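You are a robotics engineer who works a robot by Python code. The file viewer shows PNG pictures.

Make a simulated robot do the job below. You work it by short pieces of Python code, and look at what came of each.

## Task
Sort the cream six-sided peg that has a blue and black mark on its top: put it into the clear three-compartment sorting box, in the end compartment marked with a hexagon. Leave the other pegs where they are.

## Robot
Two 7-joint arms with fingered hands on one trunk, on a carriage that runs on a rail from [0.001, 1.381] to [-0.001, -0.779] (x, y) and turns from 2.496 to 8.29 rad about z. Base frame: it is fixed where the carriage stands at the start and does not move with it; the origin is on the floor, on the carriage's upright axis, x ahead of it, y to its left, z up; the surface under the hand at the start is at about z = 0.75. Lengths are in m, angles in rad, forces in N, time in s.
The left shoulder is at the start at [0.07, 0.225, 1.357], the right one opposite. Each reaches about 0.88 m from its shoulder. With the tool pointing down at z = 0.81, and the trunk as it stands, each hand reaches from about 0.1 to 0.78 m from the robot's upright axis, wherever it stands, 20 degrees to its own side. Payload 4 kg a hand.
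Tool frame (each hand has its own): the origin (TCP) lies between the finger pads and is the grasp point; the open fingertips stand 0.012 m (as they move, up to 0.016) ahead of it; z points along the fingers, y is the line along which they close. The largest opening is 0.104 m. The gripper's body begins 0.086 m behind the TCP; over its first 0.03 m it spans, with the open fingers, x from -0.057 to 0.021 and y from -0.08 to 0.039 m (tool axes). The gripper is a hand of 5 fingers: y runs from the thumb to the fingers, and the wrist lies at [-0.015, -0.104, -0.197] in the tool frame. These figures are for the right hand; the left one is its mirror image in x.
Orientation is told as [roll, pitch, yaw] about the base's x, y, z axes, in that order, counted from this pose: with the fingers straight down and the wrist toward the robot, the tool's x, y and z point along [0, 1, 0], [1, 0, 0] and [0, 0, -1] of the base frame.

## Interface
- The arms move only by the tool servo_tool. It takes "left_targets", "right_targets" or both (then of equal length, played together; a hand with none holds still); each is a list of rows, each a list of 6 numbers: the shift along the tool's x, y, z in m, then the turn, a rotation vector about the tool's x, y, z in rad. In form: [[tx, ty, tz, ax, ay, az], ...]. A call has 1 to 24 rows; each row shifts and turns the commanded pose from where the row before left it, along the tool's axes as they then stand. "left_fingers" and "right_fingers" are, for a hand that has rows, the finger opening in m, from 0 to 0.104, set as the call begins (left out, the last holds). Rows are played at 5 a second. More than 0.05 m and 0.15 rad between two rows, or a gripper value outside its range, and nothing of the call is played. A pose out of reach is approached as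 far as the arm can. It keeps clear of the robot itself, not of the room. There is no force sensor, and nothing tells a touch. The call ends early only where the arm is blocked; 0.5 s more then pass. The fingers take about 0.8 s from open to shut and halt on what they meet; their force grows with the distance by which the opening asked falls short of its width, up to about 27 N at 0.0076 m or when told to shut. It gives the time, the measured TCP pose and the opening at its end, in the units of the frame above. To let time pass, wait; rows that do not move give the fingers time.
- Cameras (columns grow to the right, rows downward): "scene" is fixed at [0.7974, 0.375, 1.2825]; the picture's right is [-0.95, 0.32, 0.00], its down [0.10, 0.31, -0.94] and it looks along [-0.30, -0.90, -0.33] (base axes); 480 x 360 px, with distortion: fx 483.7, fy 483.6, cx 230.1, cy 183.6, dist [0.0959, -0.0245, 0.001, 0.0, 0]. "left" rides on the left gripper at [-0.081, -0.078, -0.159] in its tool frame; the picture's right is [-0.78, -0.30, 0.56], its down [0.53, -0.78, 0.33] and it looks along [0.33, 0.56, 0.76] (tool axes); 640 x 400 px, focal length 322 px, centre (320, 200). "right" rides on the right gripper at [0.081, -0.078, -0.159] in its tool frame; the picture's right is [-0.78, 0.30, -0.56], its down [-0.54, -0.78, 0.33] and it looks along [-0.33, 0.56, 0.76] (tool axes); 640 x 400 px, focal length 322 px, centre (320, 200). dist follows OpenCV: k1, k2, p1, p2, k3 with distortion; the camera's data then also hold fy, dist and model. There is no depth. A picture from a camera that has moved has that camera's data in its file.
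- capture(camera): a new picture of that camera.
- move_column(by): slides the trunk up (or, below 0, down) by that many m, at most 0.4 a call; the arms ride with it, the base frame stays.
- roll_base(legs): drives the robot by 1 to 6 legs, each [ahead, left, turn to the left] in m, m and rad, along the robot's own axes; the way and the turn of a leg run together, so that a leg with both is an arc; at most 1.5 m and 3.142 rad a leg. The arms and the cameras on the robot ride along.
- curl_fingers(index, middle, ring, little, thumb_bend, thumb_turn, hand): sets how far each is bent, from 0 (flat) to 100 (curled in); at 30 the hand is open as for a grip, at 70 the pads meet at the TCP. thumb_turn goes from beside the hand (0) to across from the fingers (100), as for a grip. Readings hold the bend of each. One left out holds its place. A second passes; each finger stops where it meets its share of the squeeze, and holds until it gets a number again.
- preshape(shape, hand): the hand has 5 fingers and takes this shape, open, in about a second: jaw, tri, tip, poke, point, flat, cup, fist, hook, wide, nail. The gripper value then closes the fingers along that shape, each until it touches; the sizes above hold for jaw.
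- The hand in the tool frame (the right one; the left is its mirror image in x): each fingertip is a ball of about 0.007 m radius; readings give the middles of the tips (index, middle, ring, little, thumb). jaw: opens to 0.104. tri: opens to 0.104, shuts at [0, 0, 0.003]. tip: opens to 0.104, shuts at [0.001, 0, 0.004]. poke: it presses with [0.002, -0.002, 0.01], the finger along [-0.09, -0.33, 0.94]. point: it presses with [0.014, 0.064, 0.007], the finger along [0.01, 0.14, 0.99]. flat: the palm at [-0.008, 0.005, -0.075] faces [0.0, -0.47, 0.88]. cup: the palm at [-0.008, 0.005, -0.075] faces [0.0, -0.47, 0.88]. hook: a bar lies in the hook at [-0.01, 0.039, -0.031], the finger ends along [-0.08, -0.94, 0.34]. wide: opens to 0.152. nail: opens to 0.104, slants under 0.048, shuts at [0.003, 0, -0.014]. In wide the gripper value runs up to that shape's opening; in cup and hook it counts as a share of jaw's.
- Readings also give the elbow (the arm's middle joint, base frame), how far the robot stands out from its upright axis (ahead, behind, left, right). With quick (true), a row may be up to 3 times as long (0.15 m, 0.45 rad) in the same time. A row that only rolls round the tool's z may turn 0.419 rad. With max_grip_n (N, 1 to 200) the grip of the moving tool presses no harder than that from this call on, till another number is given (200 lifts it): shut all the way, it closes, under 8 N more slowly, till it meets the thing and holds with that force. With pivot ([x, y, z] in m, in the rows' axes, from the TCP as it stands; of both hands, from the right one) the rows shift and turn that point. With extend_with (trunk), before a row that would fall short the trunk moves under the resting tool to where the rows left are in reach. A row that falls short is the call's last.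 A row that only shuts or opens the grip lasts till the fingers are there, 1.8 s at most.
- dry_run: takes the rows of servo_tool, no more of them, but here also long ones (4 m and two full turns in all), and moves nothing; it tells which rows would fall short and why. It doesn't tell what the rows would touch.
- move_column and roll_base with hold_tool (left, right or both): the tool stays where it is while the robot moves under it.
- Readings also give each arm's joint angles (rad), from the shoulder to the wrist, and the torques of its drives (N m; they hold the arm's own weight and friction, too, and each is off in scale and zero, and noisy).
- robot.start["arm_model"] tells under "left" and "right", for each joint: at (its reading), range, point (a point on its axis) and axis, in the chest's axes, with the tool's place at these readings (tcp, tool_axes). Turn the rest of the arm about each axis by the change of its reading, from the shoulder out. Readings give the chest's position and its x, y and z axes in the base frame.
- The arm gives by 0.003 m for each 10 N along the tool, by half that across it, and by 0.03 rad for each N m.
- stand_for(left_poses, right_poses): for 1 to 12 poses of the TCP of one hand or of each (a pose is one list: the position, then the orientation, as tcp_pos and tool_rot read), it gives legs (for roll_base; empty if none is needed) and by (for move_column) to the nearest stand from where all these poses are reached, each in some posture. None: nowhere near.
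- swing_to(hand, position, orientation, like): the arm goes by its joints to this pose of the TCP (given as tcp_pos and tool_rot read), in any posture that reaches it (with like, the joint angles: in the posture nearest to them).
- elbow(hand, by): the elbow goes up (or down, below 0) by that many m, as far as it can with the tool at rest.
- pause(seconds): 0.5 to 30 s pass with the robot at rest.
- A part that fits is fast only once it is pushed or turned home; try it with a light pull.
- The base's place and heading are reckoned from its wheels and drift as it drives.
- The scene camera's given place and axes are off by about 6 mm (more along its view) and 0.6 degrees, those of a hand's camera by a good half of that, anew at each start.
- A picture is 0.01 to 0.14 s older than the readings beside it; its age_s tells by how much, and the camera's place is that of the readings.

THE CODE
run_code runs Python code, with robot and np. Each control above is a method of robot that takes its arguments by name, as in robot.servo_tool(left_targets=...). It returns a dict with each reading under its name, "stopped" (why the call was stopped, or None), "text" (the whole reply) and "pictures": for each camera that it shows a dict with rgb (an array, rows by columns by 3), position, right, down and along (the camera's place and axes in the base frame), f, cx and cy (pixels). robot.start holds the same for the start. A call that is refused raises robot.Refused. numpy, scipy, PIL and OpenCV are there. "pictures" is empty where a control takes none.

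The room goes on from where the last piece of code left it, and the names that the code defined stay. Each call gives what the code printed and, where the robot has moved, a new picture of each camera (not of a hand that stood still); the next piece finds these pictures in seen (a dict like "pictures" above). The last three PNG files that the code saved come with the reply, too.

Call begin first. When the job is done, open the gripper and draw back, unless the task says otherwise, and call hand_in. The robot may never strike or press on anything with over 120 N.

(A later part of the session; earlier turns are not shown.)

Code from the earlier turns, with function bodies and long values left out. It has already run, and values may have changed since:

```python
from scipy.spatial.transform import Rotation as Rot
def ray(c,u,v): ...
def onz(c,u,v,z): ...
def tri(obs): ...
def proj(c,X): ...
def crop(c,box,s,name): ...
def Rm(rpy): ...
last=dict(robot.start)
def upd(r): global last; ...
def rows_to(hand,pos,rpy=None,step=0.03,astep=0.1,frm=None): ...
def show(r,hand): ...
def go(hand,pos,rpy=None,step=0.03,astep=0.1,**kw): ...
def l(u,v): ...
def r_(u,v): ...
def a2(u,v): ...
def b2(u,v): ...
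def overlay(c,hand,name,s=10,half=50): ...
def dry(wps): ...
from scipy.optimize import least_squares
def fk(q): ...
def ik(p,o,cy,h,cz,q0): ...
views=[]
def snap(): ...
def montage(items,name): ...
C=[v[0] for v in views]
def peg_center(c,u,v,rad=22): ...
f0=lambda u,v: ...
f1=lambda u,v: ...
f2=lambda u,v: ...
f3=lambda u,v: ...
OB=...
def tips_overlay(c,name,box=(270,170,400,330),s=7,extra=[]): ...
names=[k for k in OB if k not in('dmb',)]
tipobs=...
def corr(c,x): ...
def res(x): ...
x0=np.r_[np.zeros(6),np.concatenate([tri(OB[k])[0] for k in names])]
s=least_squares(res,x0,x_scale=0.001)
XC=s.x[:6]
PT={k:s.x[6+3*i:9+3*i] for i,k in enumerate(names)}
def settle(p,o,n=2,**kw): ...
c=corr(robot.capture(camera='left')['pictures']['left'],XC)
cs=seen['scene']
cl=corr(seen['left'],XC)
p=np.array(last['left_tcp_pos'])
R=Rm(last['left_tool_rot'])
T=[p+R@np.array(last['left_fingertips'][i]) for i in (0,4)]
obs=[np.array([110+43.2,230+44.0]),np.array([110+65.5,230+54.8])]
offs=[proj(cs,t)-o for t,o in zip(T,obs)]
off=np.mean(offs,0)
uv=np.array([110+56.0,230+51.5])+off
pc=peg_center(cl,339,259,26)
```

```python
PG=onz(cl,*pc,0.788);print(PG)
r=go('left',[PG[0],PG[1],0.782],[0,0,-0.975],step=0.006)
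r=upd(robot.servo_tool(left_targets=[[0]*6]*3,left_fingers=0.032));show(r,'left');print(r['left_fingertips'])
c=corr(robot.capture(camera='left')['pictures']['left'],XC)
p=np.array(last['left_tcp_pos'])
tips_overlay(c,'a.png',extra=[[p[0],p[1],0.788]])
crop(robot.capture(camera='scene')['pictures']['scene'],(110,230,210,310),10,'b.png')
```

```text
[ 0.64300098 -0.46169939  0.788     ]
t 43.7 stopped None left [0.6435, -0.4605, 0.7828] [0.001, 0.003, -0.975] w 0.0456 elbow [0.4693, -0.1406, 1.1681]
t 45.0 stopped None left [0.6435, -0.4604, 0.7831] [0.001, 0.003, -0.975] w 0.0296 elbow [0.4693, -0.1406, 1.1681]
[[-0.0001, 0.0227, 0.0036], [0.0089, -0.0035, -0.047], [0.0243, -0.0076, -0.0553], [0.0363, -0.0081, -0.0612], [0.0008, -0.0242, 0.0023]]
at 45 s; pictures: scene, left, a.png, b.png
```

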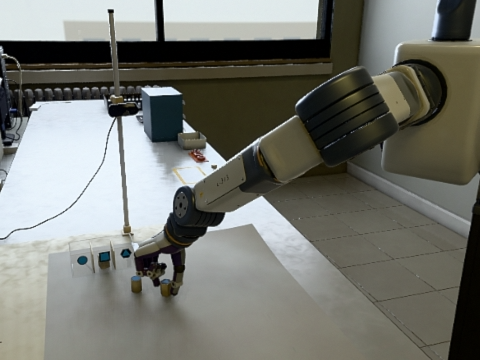

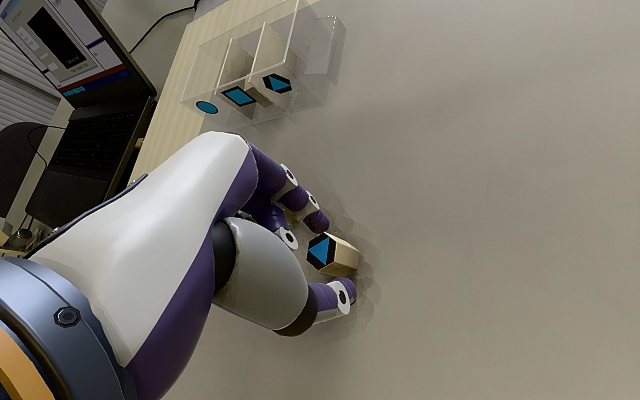

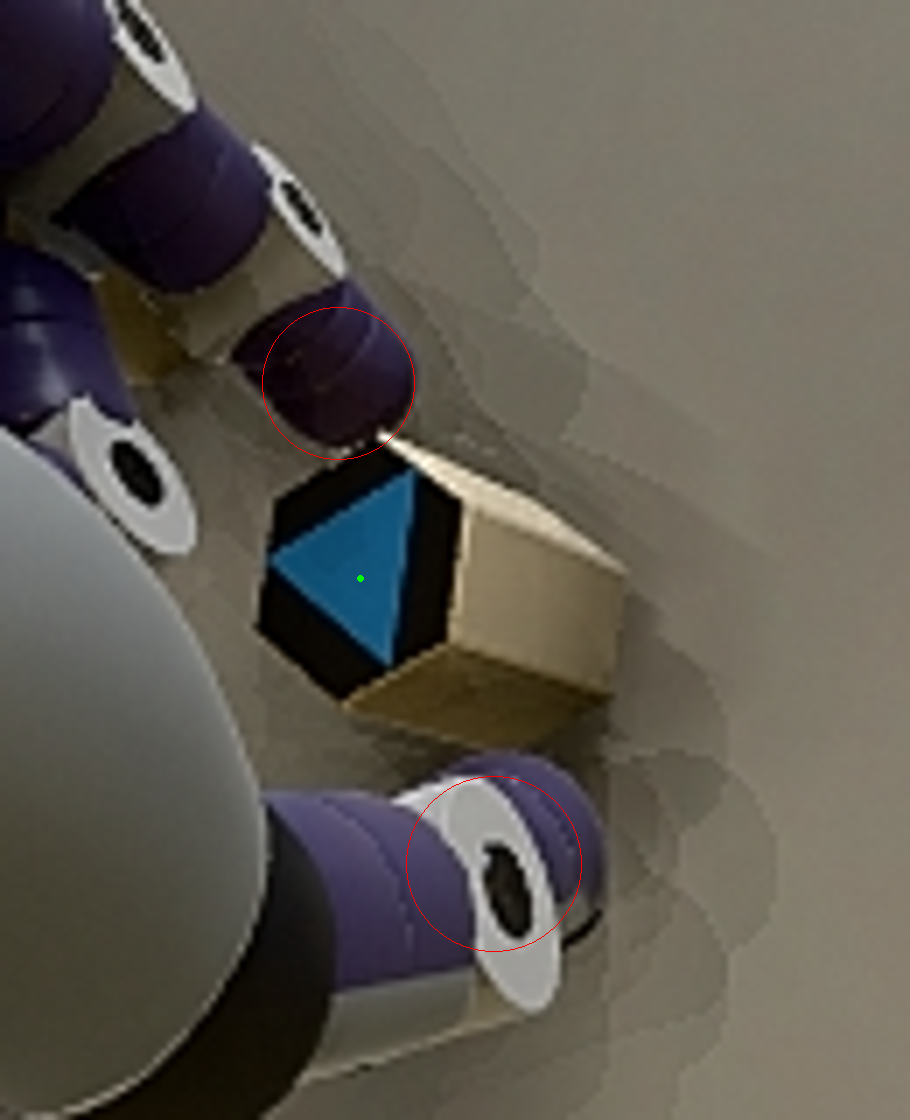

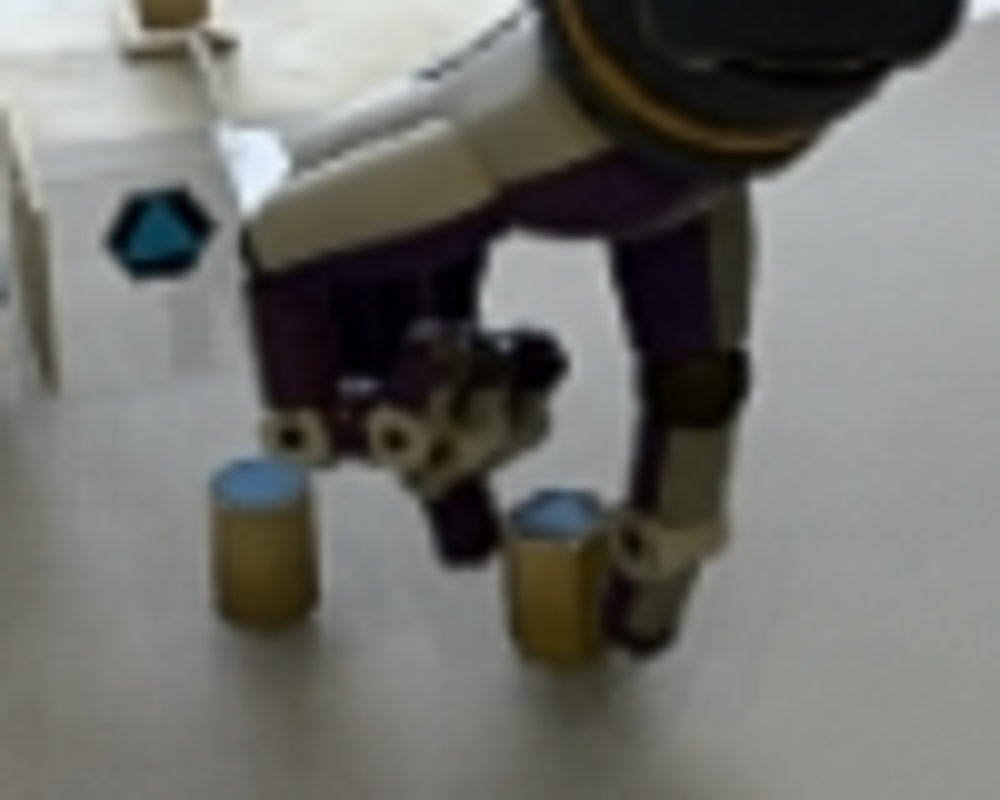

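```python
r=go('left',[0.6417,-0.4614,0.7855],[0,0,-0.975],step=0.003)
r=upd(robot.servo_tool(left_targets=[[0]*6]*5,left_fingers=0.0,max_grip_n=6));show(r,'left');print(r['left_fingertips'],r['left_bend'])
c=corr(robot.capture(camera='left')['pictures']['left'],XC)
p=np.array(last['left_tcp_pos'])
tips_overlay(c,'a.png',extra=[[p[0],p[1],0.790]])
crop(robot.capture(camera='scene')['pictures']['scene'],(110,230,210,310),10,'b.png')
```

```text
t 45.7 stopped None left [0.6423, -0.4613, 0.7861] [0.001, 0.003, -0.975] w 0.031 elbow [0.4705, -0.1394, 1.1683]
t 47.8 stopped None left [0.6422, -0.4615, 0.786] [0.001, 0.003, -0.975] w 0.0151 elbow [0.4705, -0.1394, 1.1683]
[[0.0003, 0.0145, 0.0038], [0.0078, -0.0026, -0.0583], [0.0251, -0.0065, -0.064], [0.0369, -0.006, -0.0704], [0.0005, -0.016, 0.0019]] [64.0, 100.0, 100.0, 100.0, 64.0, 100.0]
at 48 s; pictures: scene, left, a.png, b.png
```

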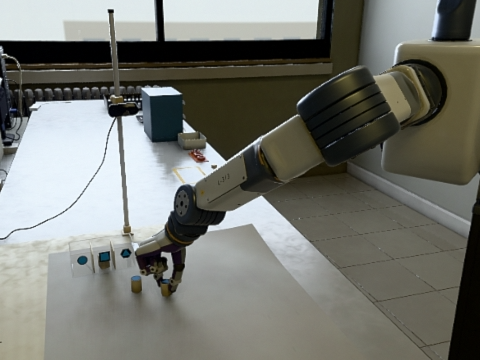

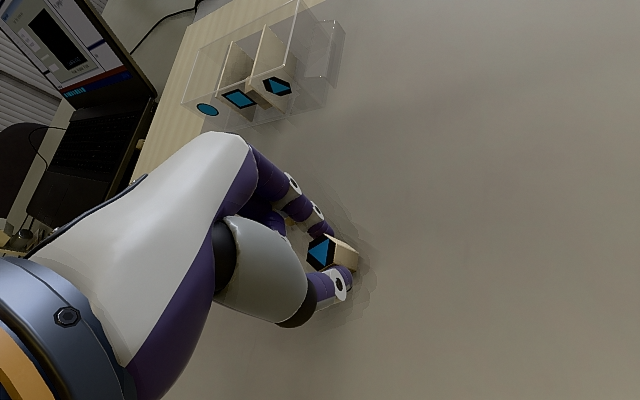

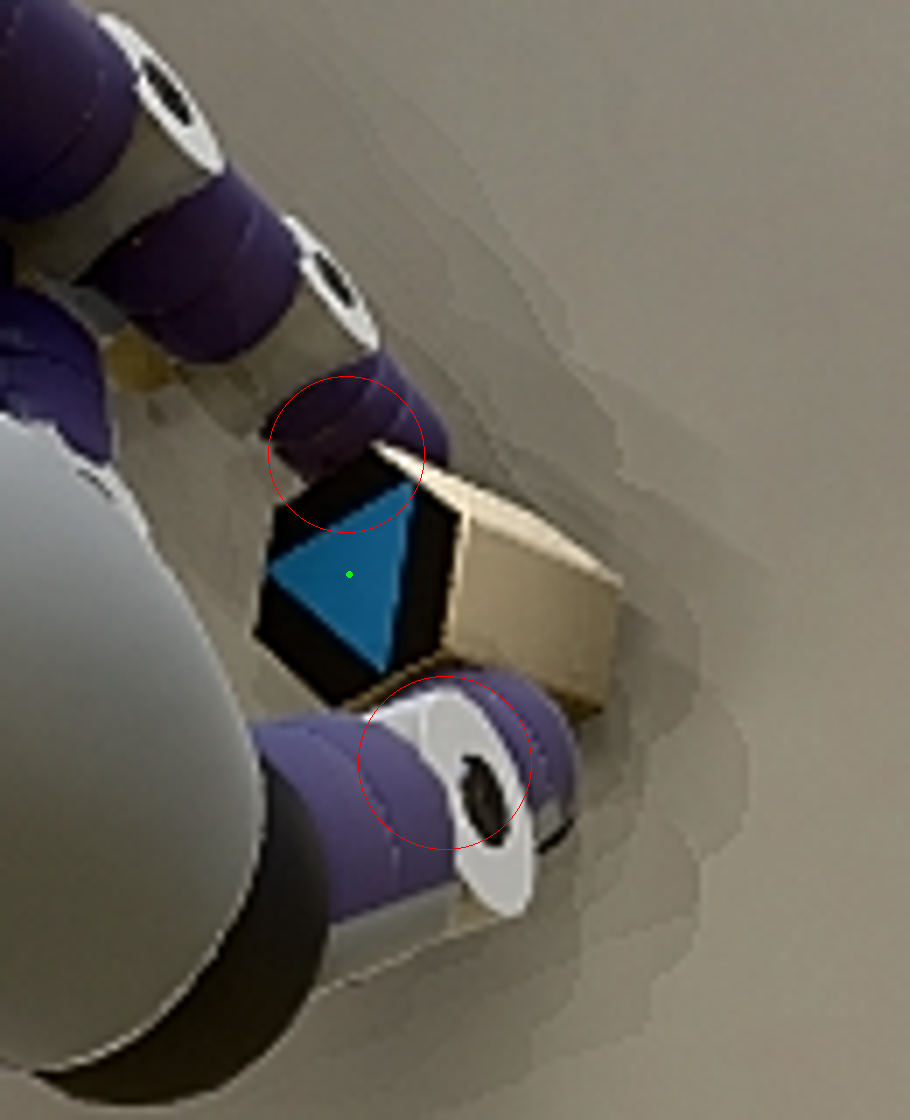

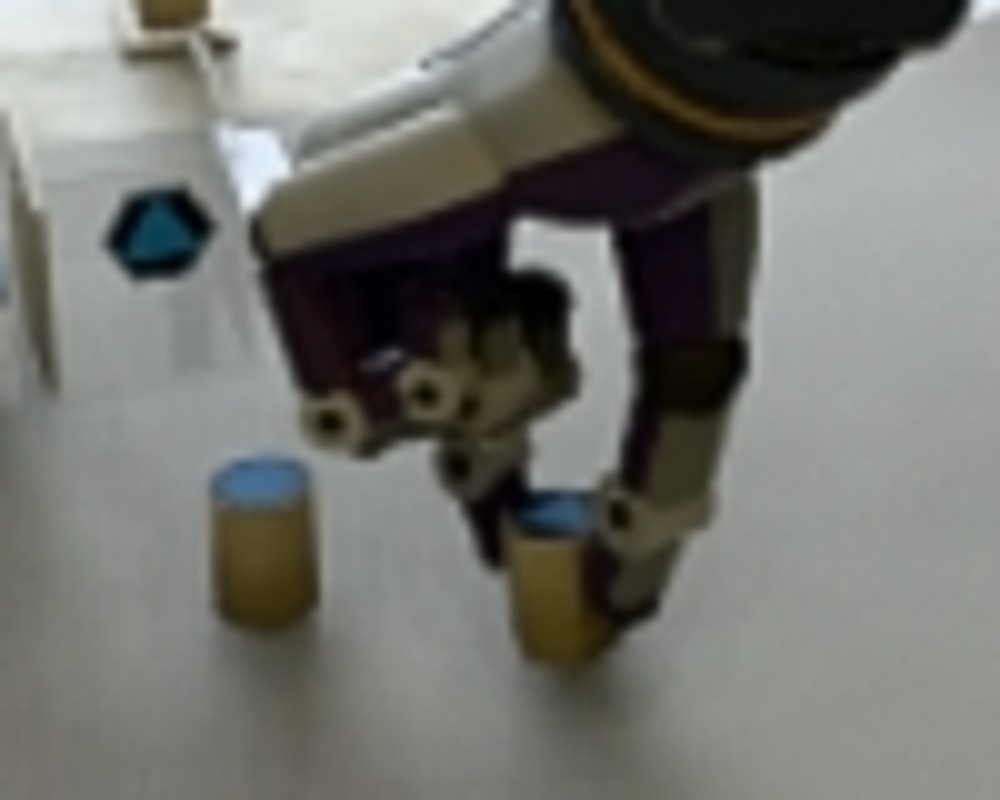

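```python
r=go('left',[0.6422,-0.4615,0.81],[0,0,-0.975],step=0.006)
r=go('left',[0.6422,-0.4615,0.875],[0,0,-0.975],step=0.015)
c=corr(robot.capture(camera='left')['pictures']['left'],XC)
tips_overlay(c,'a.png');print(peg_center(c,321,252,26))
crop(robot.capture(camera='scene')['pictures']['scene'],(110,200,210,310),9,'b.png')
```

```text
t 49.2 stopped None left [0.6405, -0.4621, 0.8078] [-0.004, -0.003, -0.966] w 0.0151 elbow [0.4615, -0.133, 1.1759]
t 50.8 stopped None left [0.6436, -0.4613, 0.8766] [0.007, -0.004, -0.976] w 0.0151 elbow [0.4366, -0.1129, 1.1889]
(np.float64(323.80812550281576), np.float64(246.0036202735318))
at 51 s; pictures: scene, left, a.png, b.png
```

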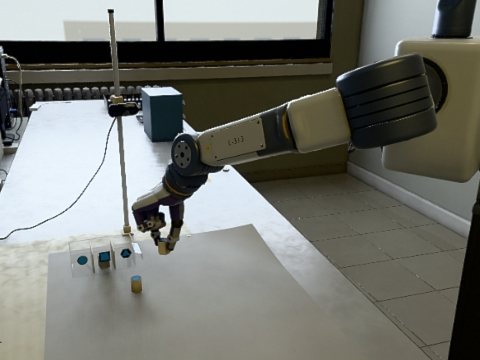

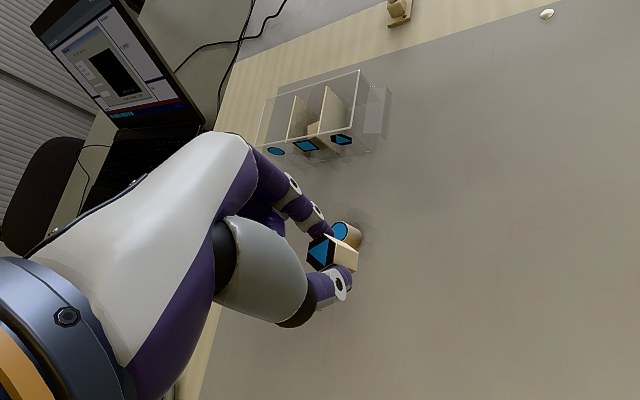

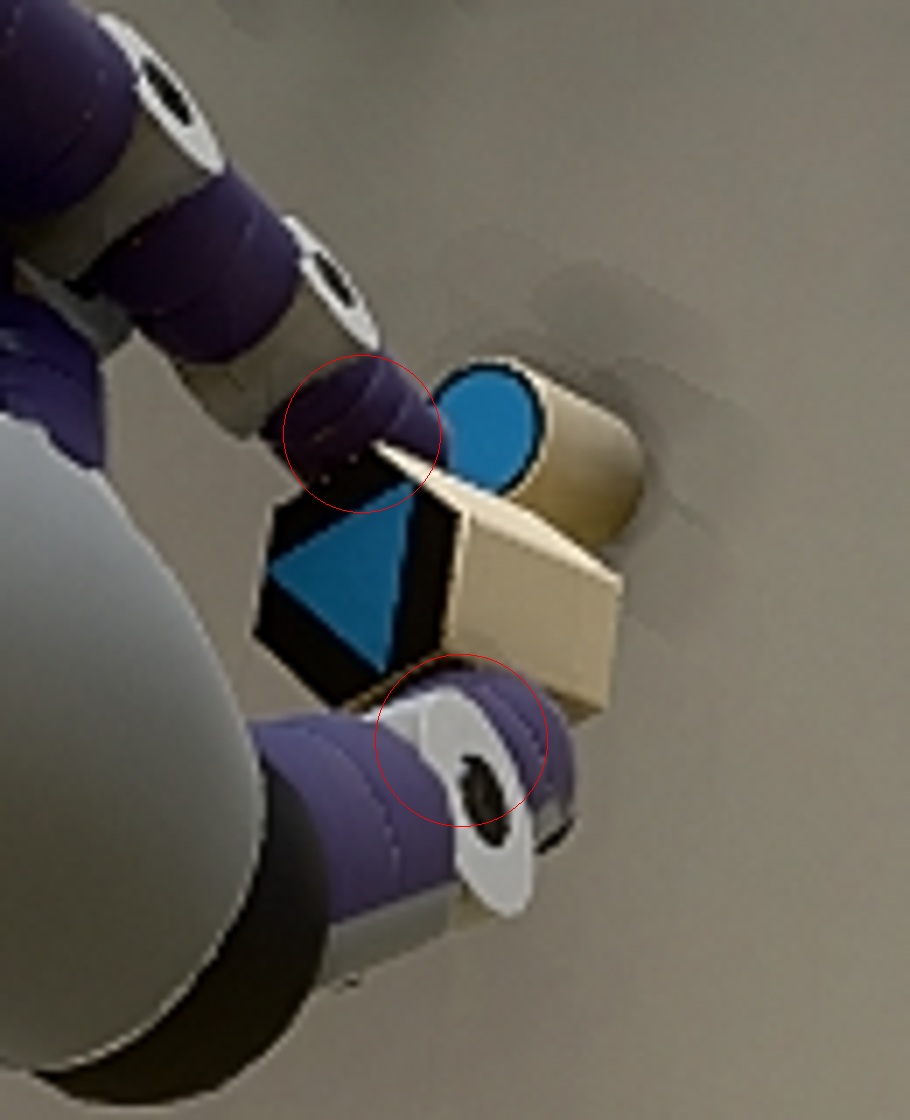

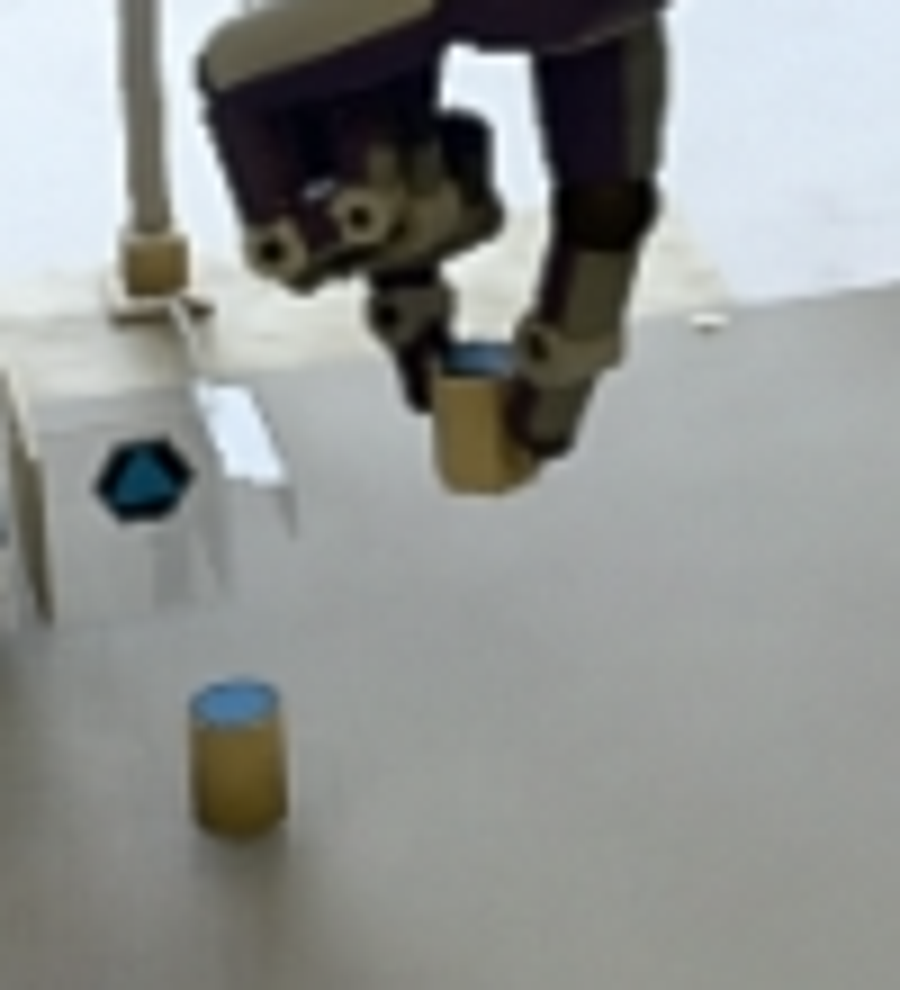

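```python
r=go('left',[0.707,-0.617,0.875],[0,0,-1.55],step=0.02,astep=0.07)
r=go('left',[0.707,-0.617,0.855],[0,0,-1.55],step=0.006)
upd(robot.pause(seconds=0.5));show(last,'left')
c0=snap();c=corr(c0,XC)
tips_overlay(c,'a.png',box=(270,160,430,320),s=7,extra=[PT[k] for k in ['A','B','dm','dp']])
crop(robot.capture(camera='scene')['pictures']['scene'],(70,190,170,290),10,'b.png')
```

```text
t 53.1 stopped None left [0.7041, -0.6176, 0.8751] [0.001, -0.003, -1.551] w 0.0151 elbow [0.5407, -0.2495, 1.1178]
t 54.2 stopped None left [0.7075, -0.6182, 0.8539] [-0.008, 0.002, -1.552] w 0.0151 elbow [0.5398, -0.2519, 1.114]
t 54.7 stopped None left [0.7074, -0.6183, 0.854] [-0.005, 0.001, -1.553] w 0.0151 elbow [0.5398, -0.2519, 1.114]
at 55 s; pictures: scene, left, a.png, b.png
```

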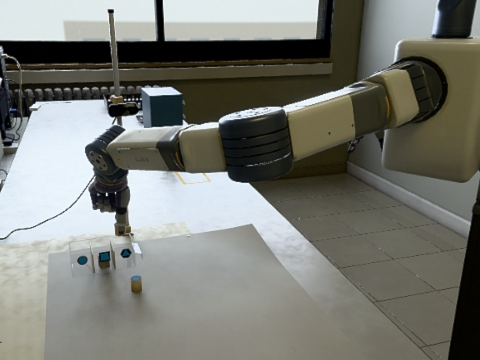

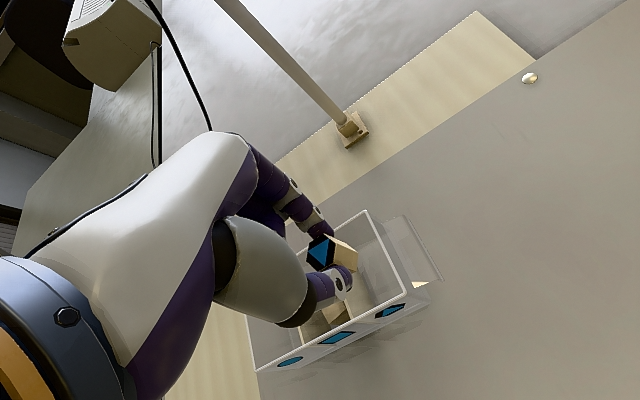

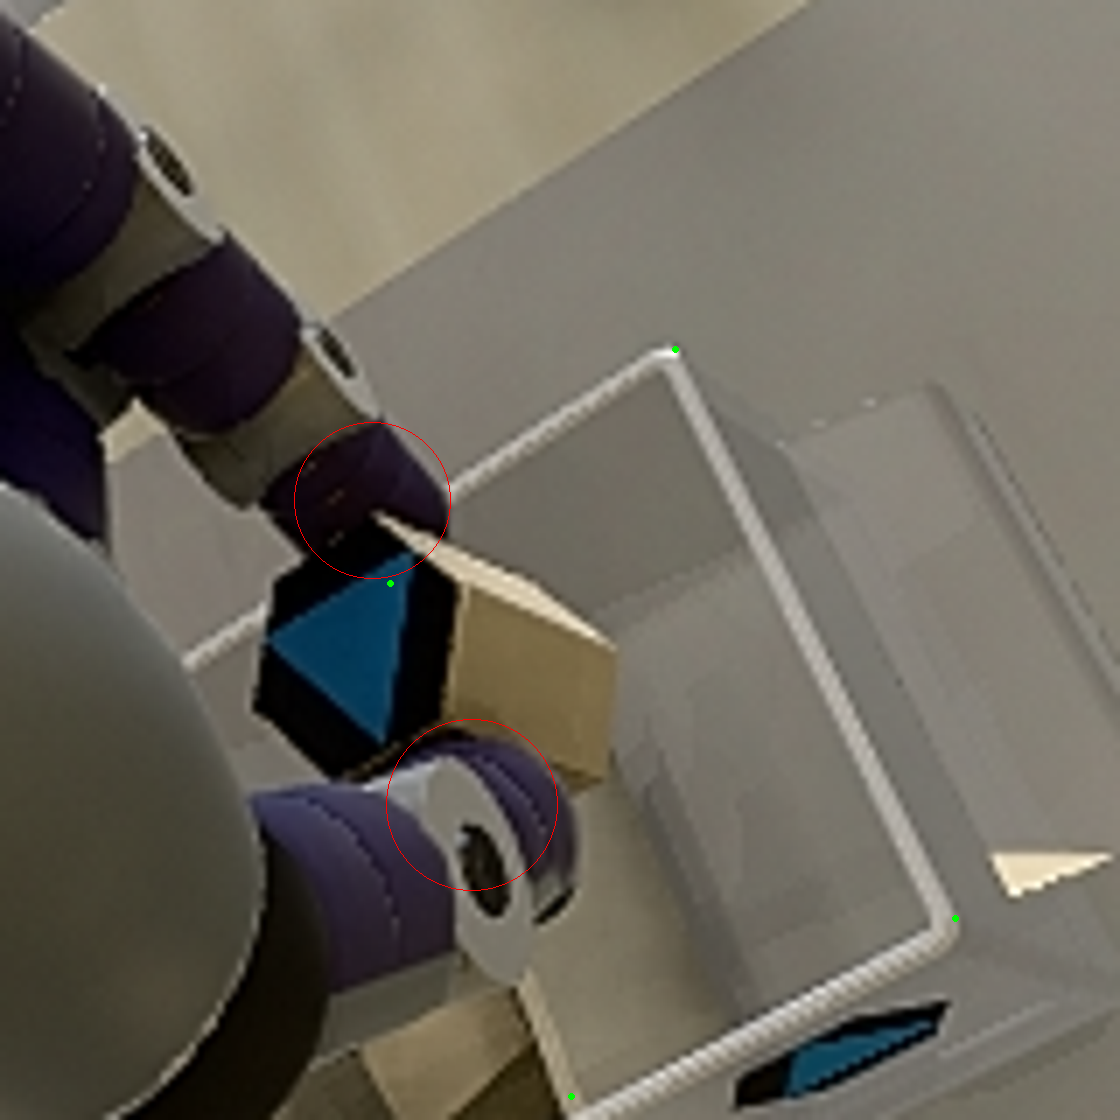

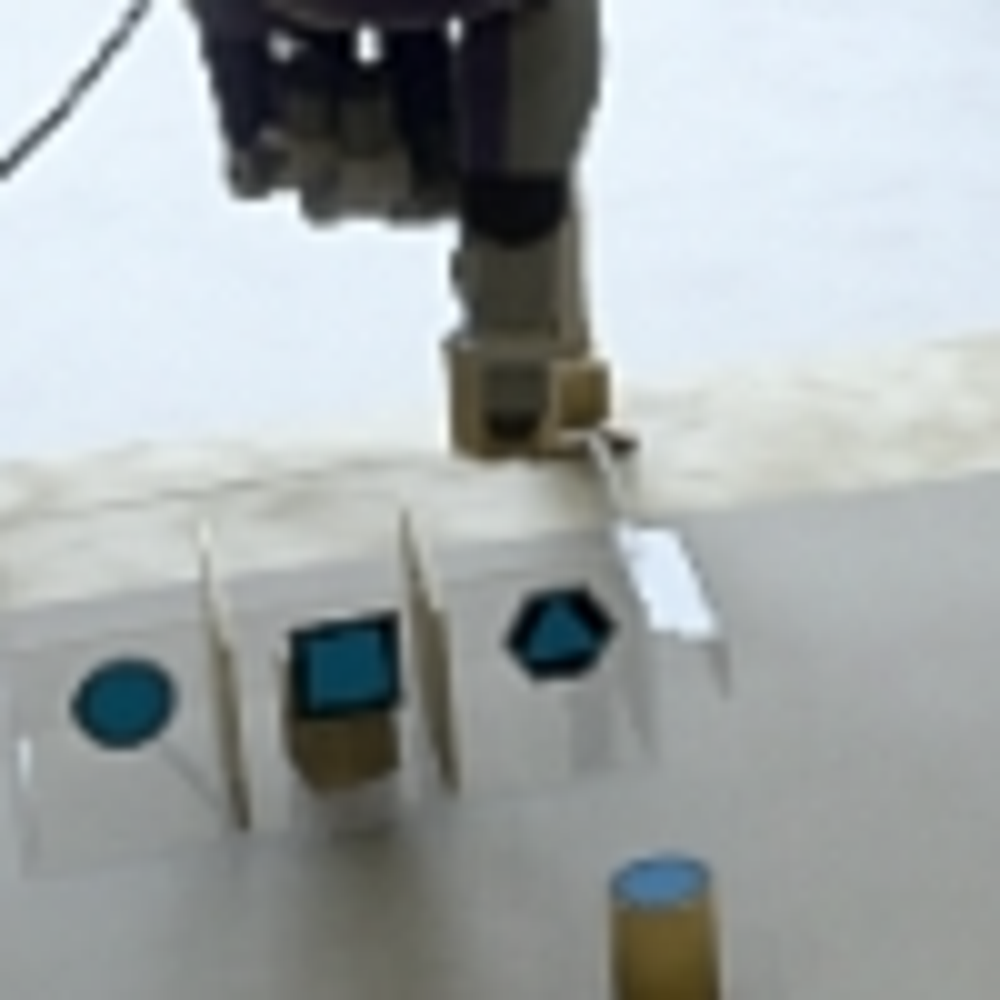

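```python
r=go('left',[0.7055,-0.6175,0.826],[0,0,-1.55],step=0.005)
upd(robot.pause(seconds=0.5));show(last,'left')
c0=snap();c=corr(c0,XC)
tips_overlay(c,'a.png',box=(260,160,420,320),s=7,extra=[PT[k] for k in ['A','B','dm','dp']])
crop(robot.capture(camera='scene')['pictures']['scene'],(70,190,170,290),10,'b.png')
```

```text
t 56.2 stopped None left [0.706, -0.6157, 0.8265] [0.001, -0.001, -1.553] w 0.0151 elbow [0.5393, -0.2588, 1.1056]
t 56.7 stopped None left [0.706, -0.6159, 0.8267] [0.001, -0.001, -1.553] w 0.0151 elbow [0.5393, -0.2588, 1.1056]
at 57 s; pictures: scene, left, a.png, b.png
```

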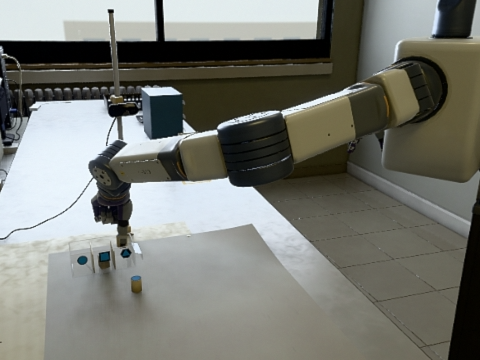

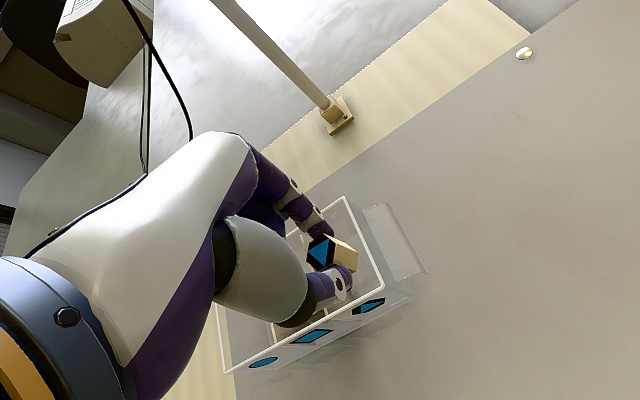

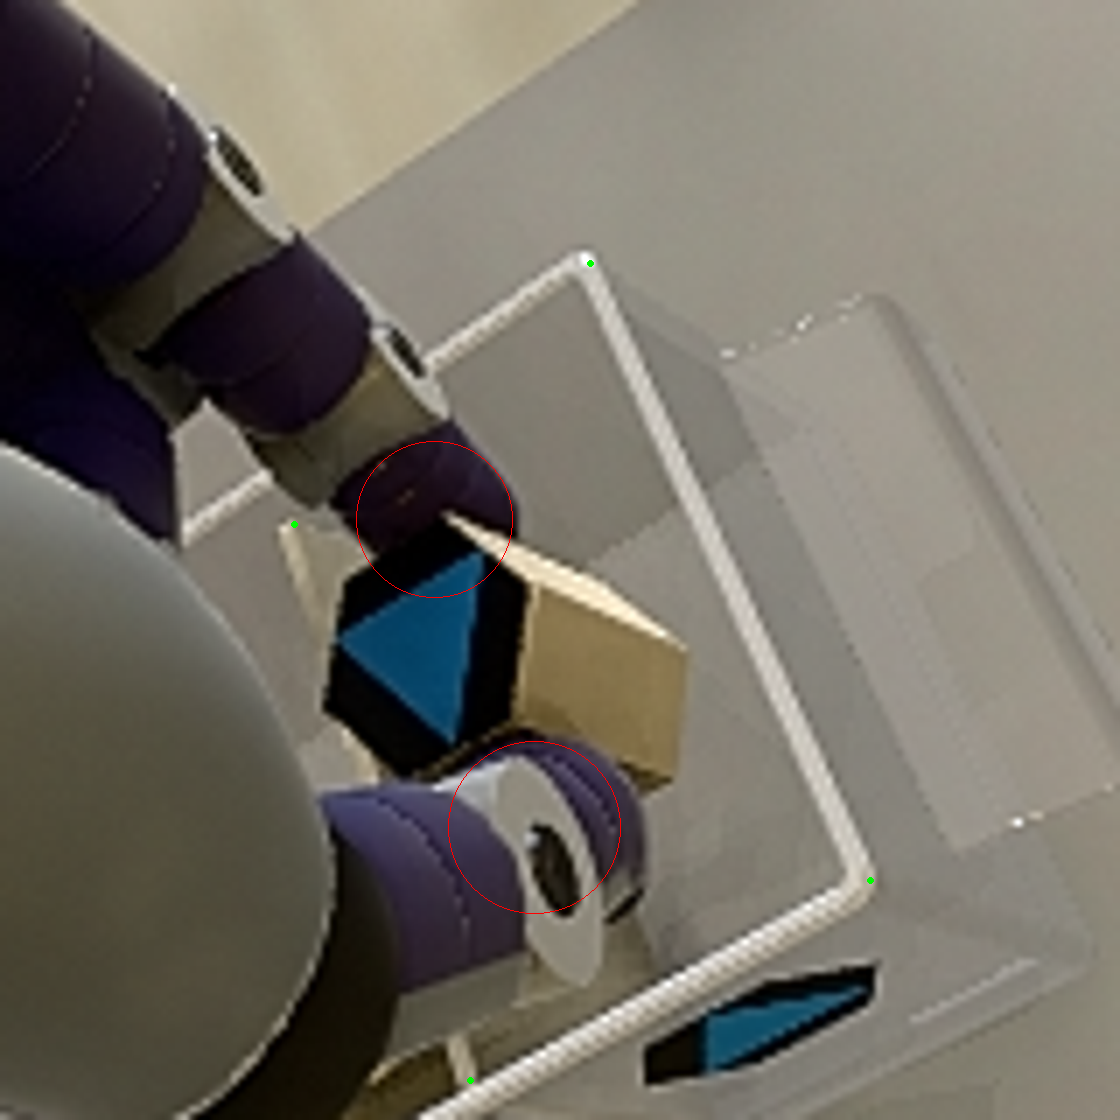

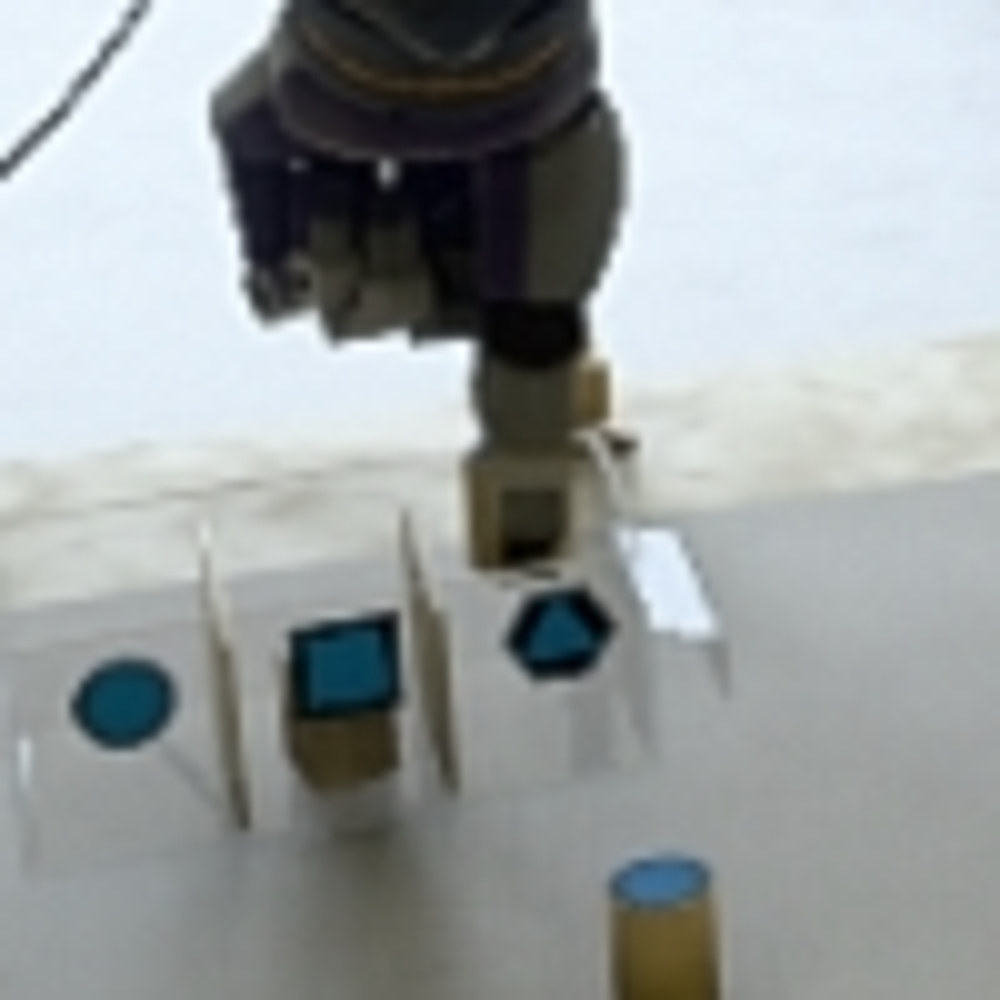

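```python
r=go('left',[0.7065,-0.6188,0.8155],[0,0,-1.55],step=0.003)
upd(robot.pause(seconds=0.5));show(last,'left')
c0=snap();c=corr(c0,XC)
tips_overlay(c,'a.png',box=(250,160,410,320),s=7,extra=[PT[k] for k in ['A','B','dm','dp']])
crop(robot.capture(camera='scene')['pictures']['scene'],(70,190,170,290),10,'b.png')
```

```text
t 57.7 stopped None left [0.7059, -0.6199, 0.8141] [0.001, -0.001, -1.553] w 0.0151 elbow [0.5435, -0.2633, 1.0981]
t 58.2 stopped None left [0.7058, -0.6197, 0.8141] [0.001, -0.001, -1.553] w 0.0151 elbow [0.5435, -0.2633, 1.0981]
at 58 s; pictures: scene, left, a.png, b.png
```

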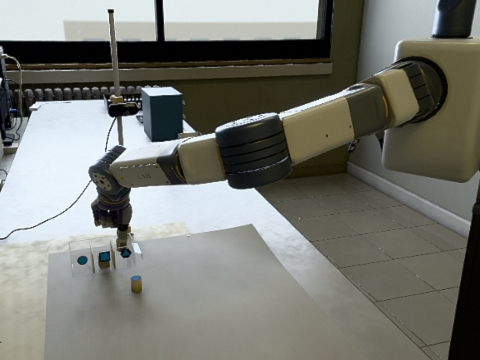

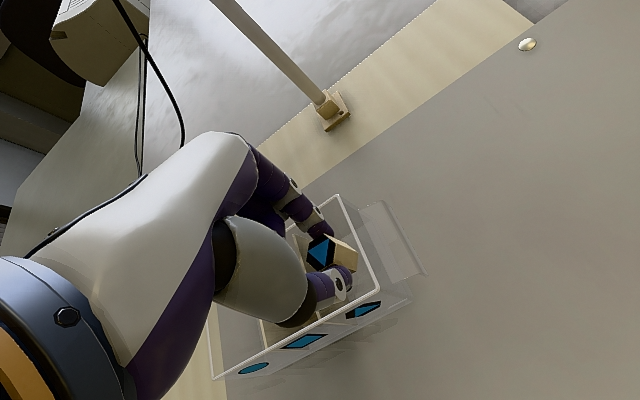

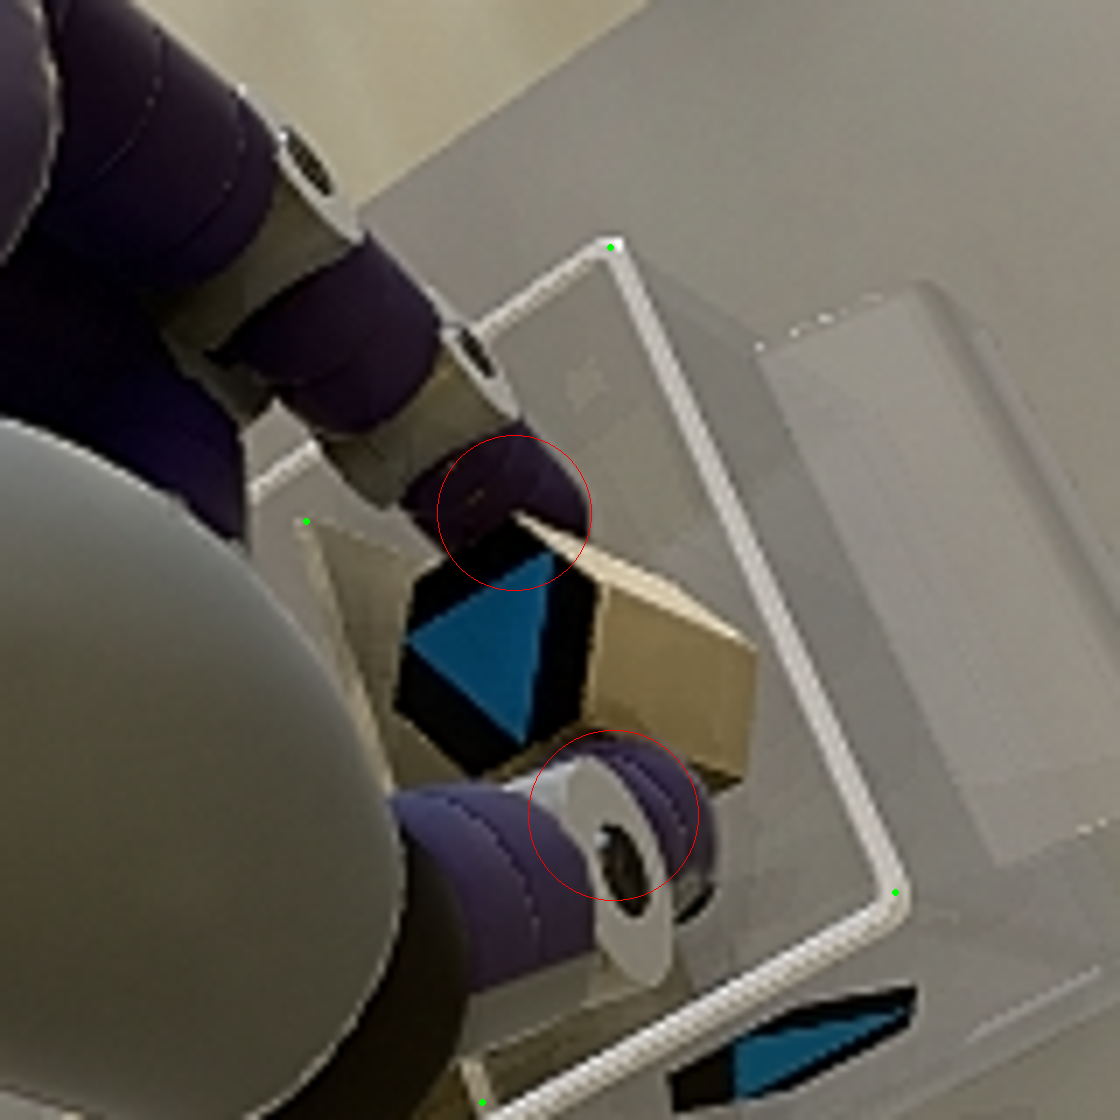

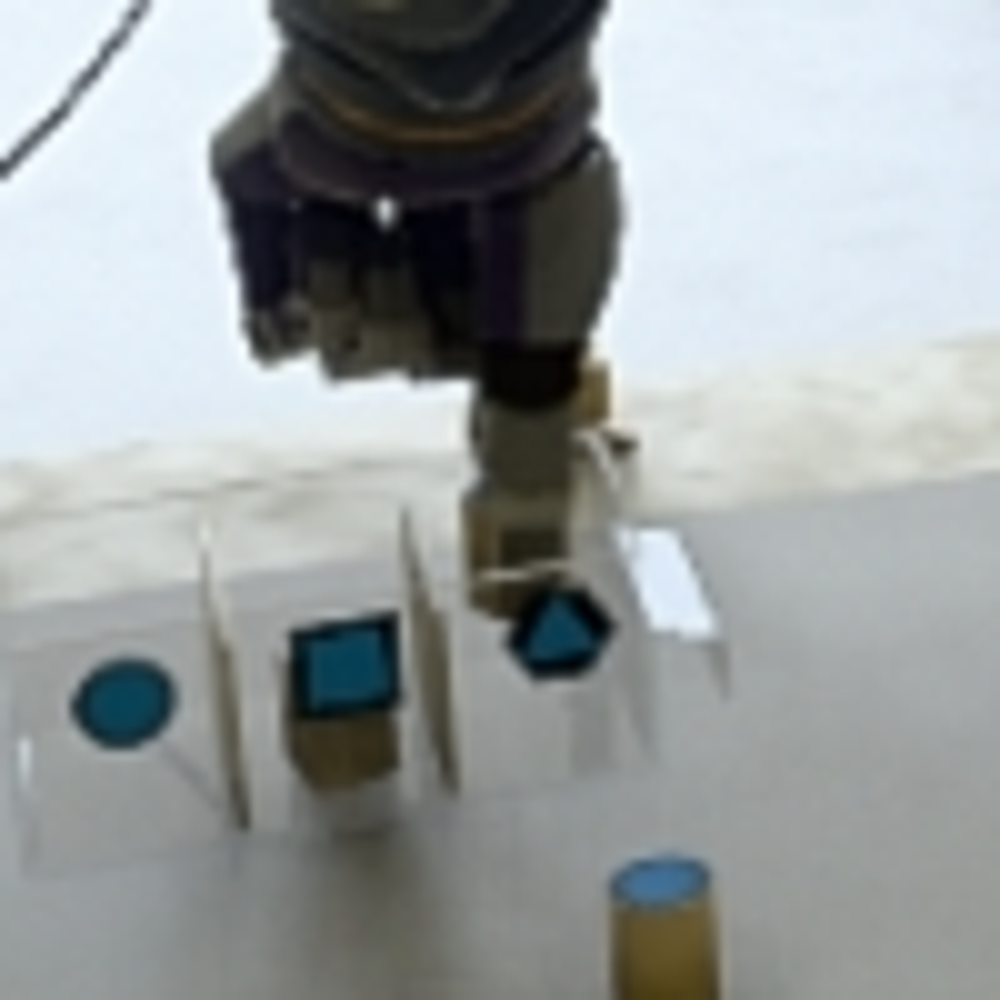

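```python
r=upd(robot.servo_tool(left_targets=[[0]*6]*5,left_fingers=0.0225));show(r,'left');print(r['left_fingertips'])
c=corr(robot.capture(camera='left')['pictures']['left'],XC)
tips_overlay(c,'a.png',box=(250,160,410,320),s=7,extra=[PT[k] for k in ['A','B','dm','dp']])
crop(robot.capture(camera='scene')['pictures']['scene'],(70,190,170,290),10,'b.png')
```

```text
t 60.0 stopped None left [0.7059, -0.6196, 0.8143] [0.001, -0.001, -1.553] w 0.0219 elbow [0.5435, -0.2633, 1.0981]
[[-0.0005, 0.0183, 0.0039], [0.0085, -0.0034, -0.0535], [0.0252, -0.0058, -0.0604], [0.0355, -0.0068, -0.0661], [-0.0002, -0.0188, 0.0026]]
at 60 s; pictures: scene, left, a.png, b.png
```

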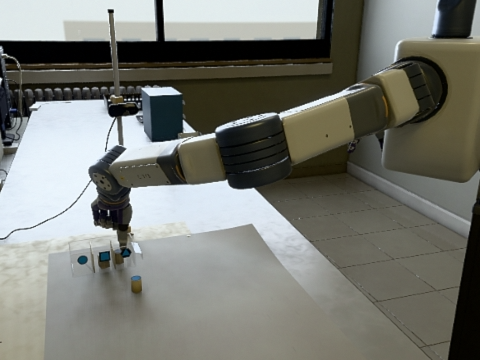

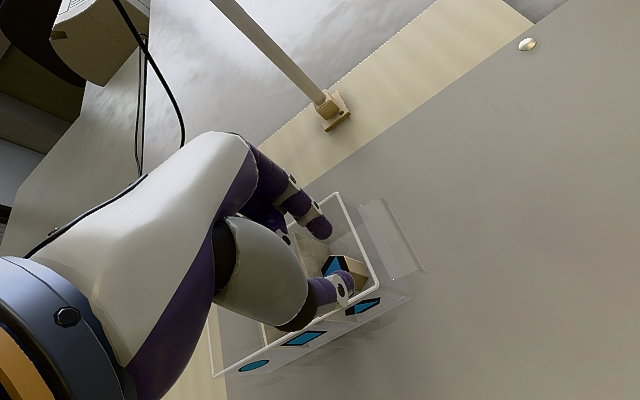

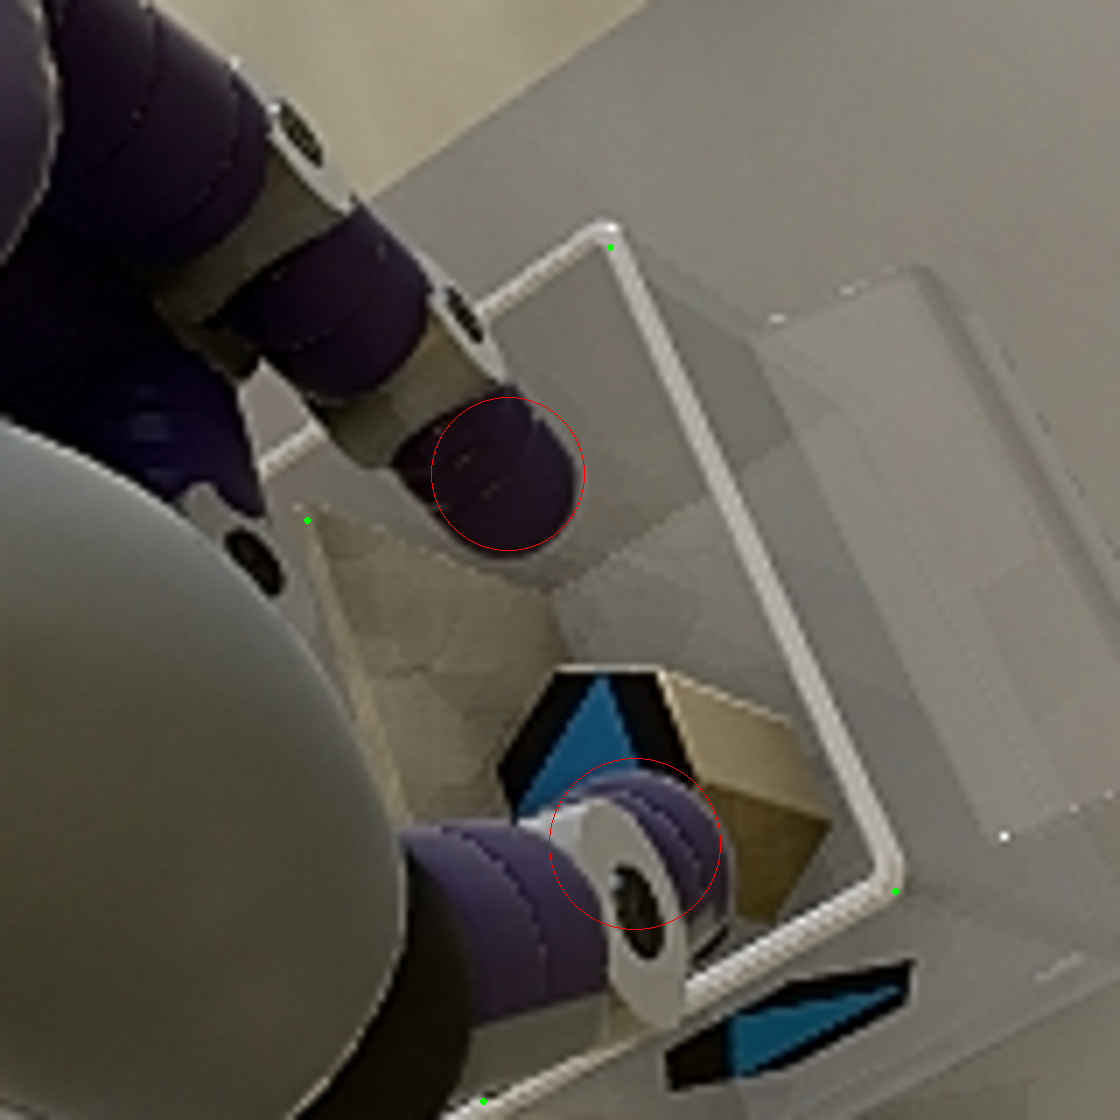

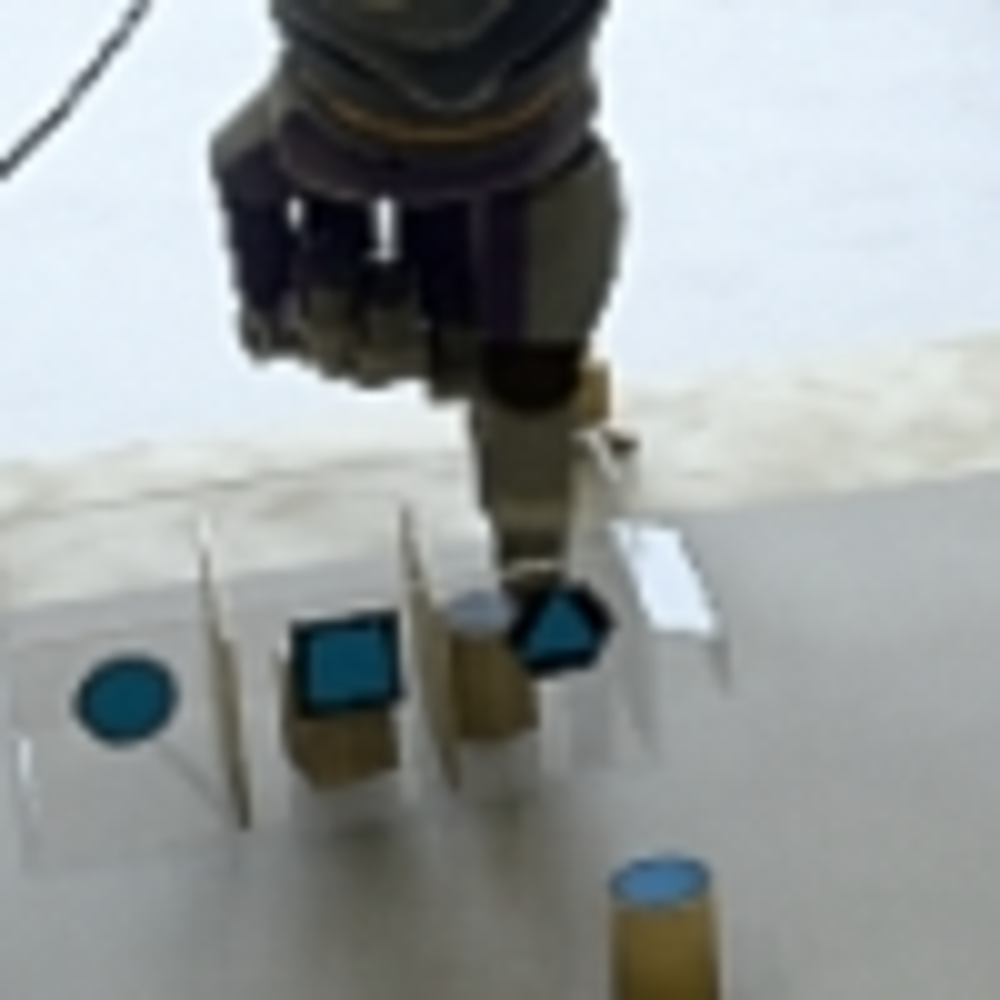

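```python
r=upd(robot.servo_tool(left_targets=[[0]*6]*2,left_fingers=0.014))
r=go('left',[0.7059,-0.6196,0.85],[0,0,-1.553],step=0.006)
r=go('left',[0.7059,-0.61,0.90],[0,0,-1.553],step=0.02)
cA=robot.capture(camera='left')['pictures']['left'];crop(cA,(290,170,470,350),6,'a.png')
r=go('left',[0.60,-0.47,0.98],[0,0,-1.1],step=0.03,left_fingers=0.104)
upd(robot.pause(seconds=2))
cs=robot.capture(camera='scene')['pictures']['scene'];crop(cs,(50,210,210,320),8,'b.png')
cB=robot.capture(camera='left')['pictures']['left'];crop(cB,(270,110,450,310),5,'c.png')
```

```text
t 63.1 stopped None left [0.7064, -0.6197, 0.8506] [0.001, -0.001, -1.553] w 0.011 elbow [0.5414, -0.2526, 1.1118]
t 64.3 stopped None left [0.7065, -0.6095, 0.9006] [0.001, -0.001, -1.553] w 0.011 elbow [0.5327, -0.2391, 1.1244]
t 66.1 stopped None left [0.5991, -0.4714, 0.9806] [0.004, 0.005, -1.096] w 0.0941 elbow [0.4132, -0.0879, 1.1819]
at 70 s; pictures: scene, left, a.png, b.png, c.png
```

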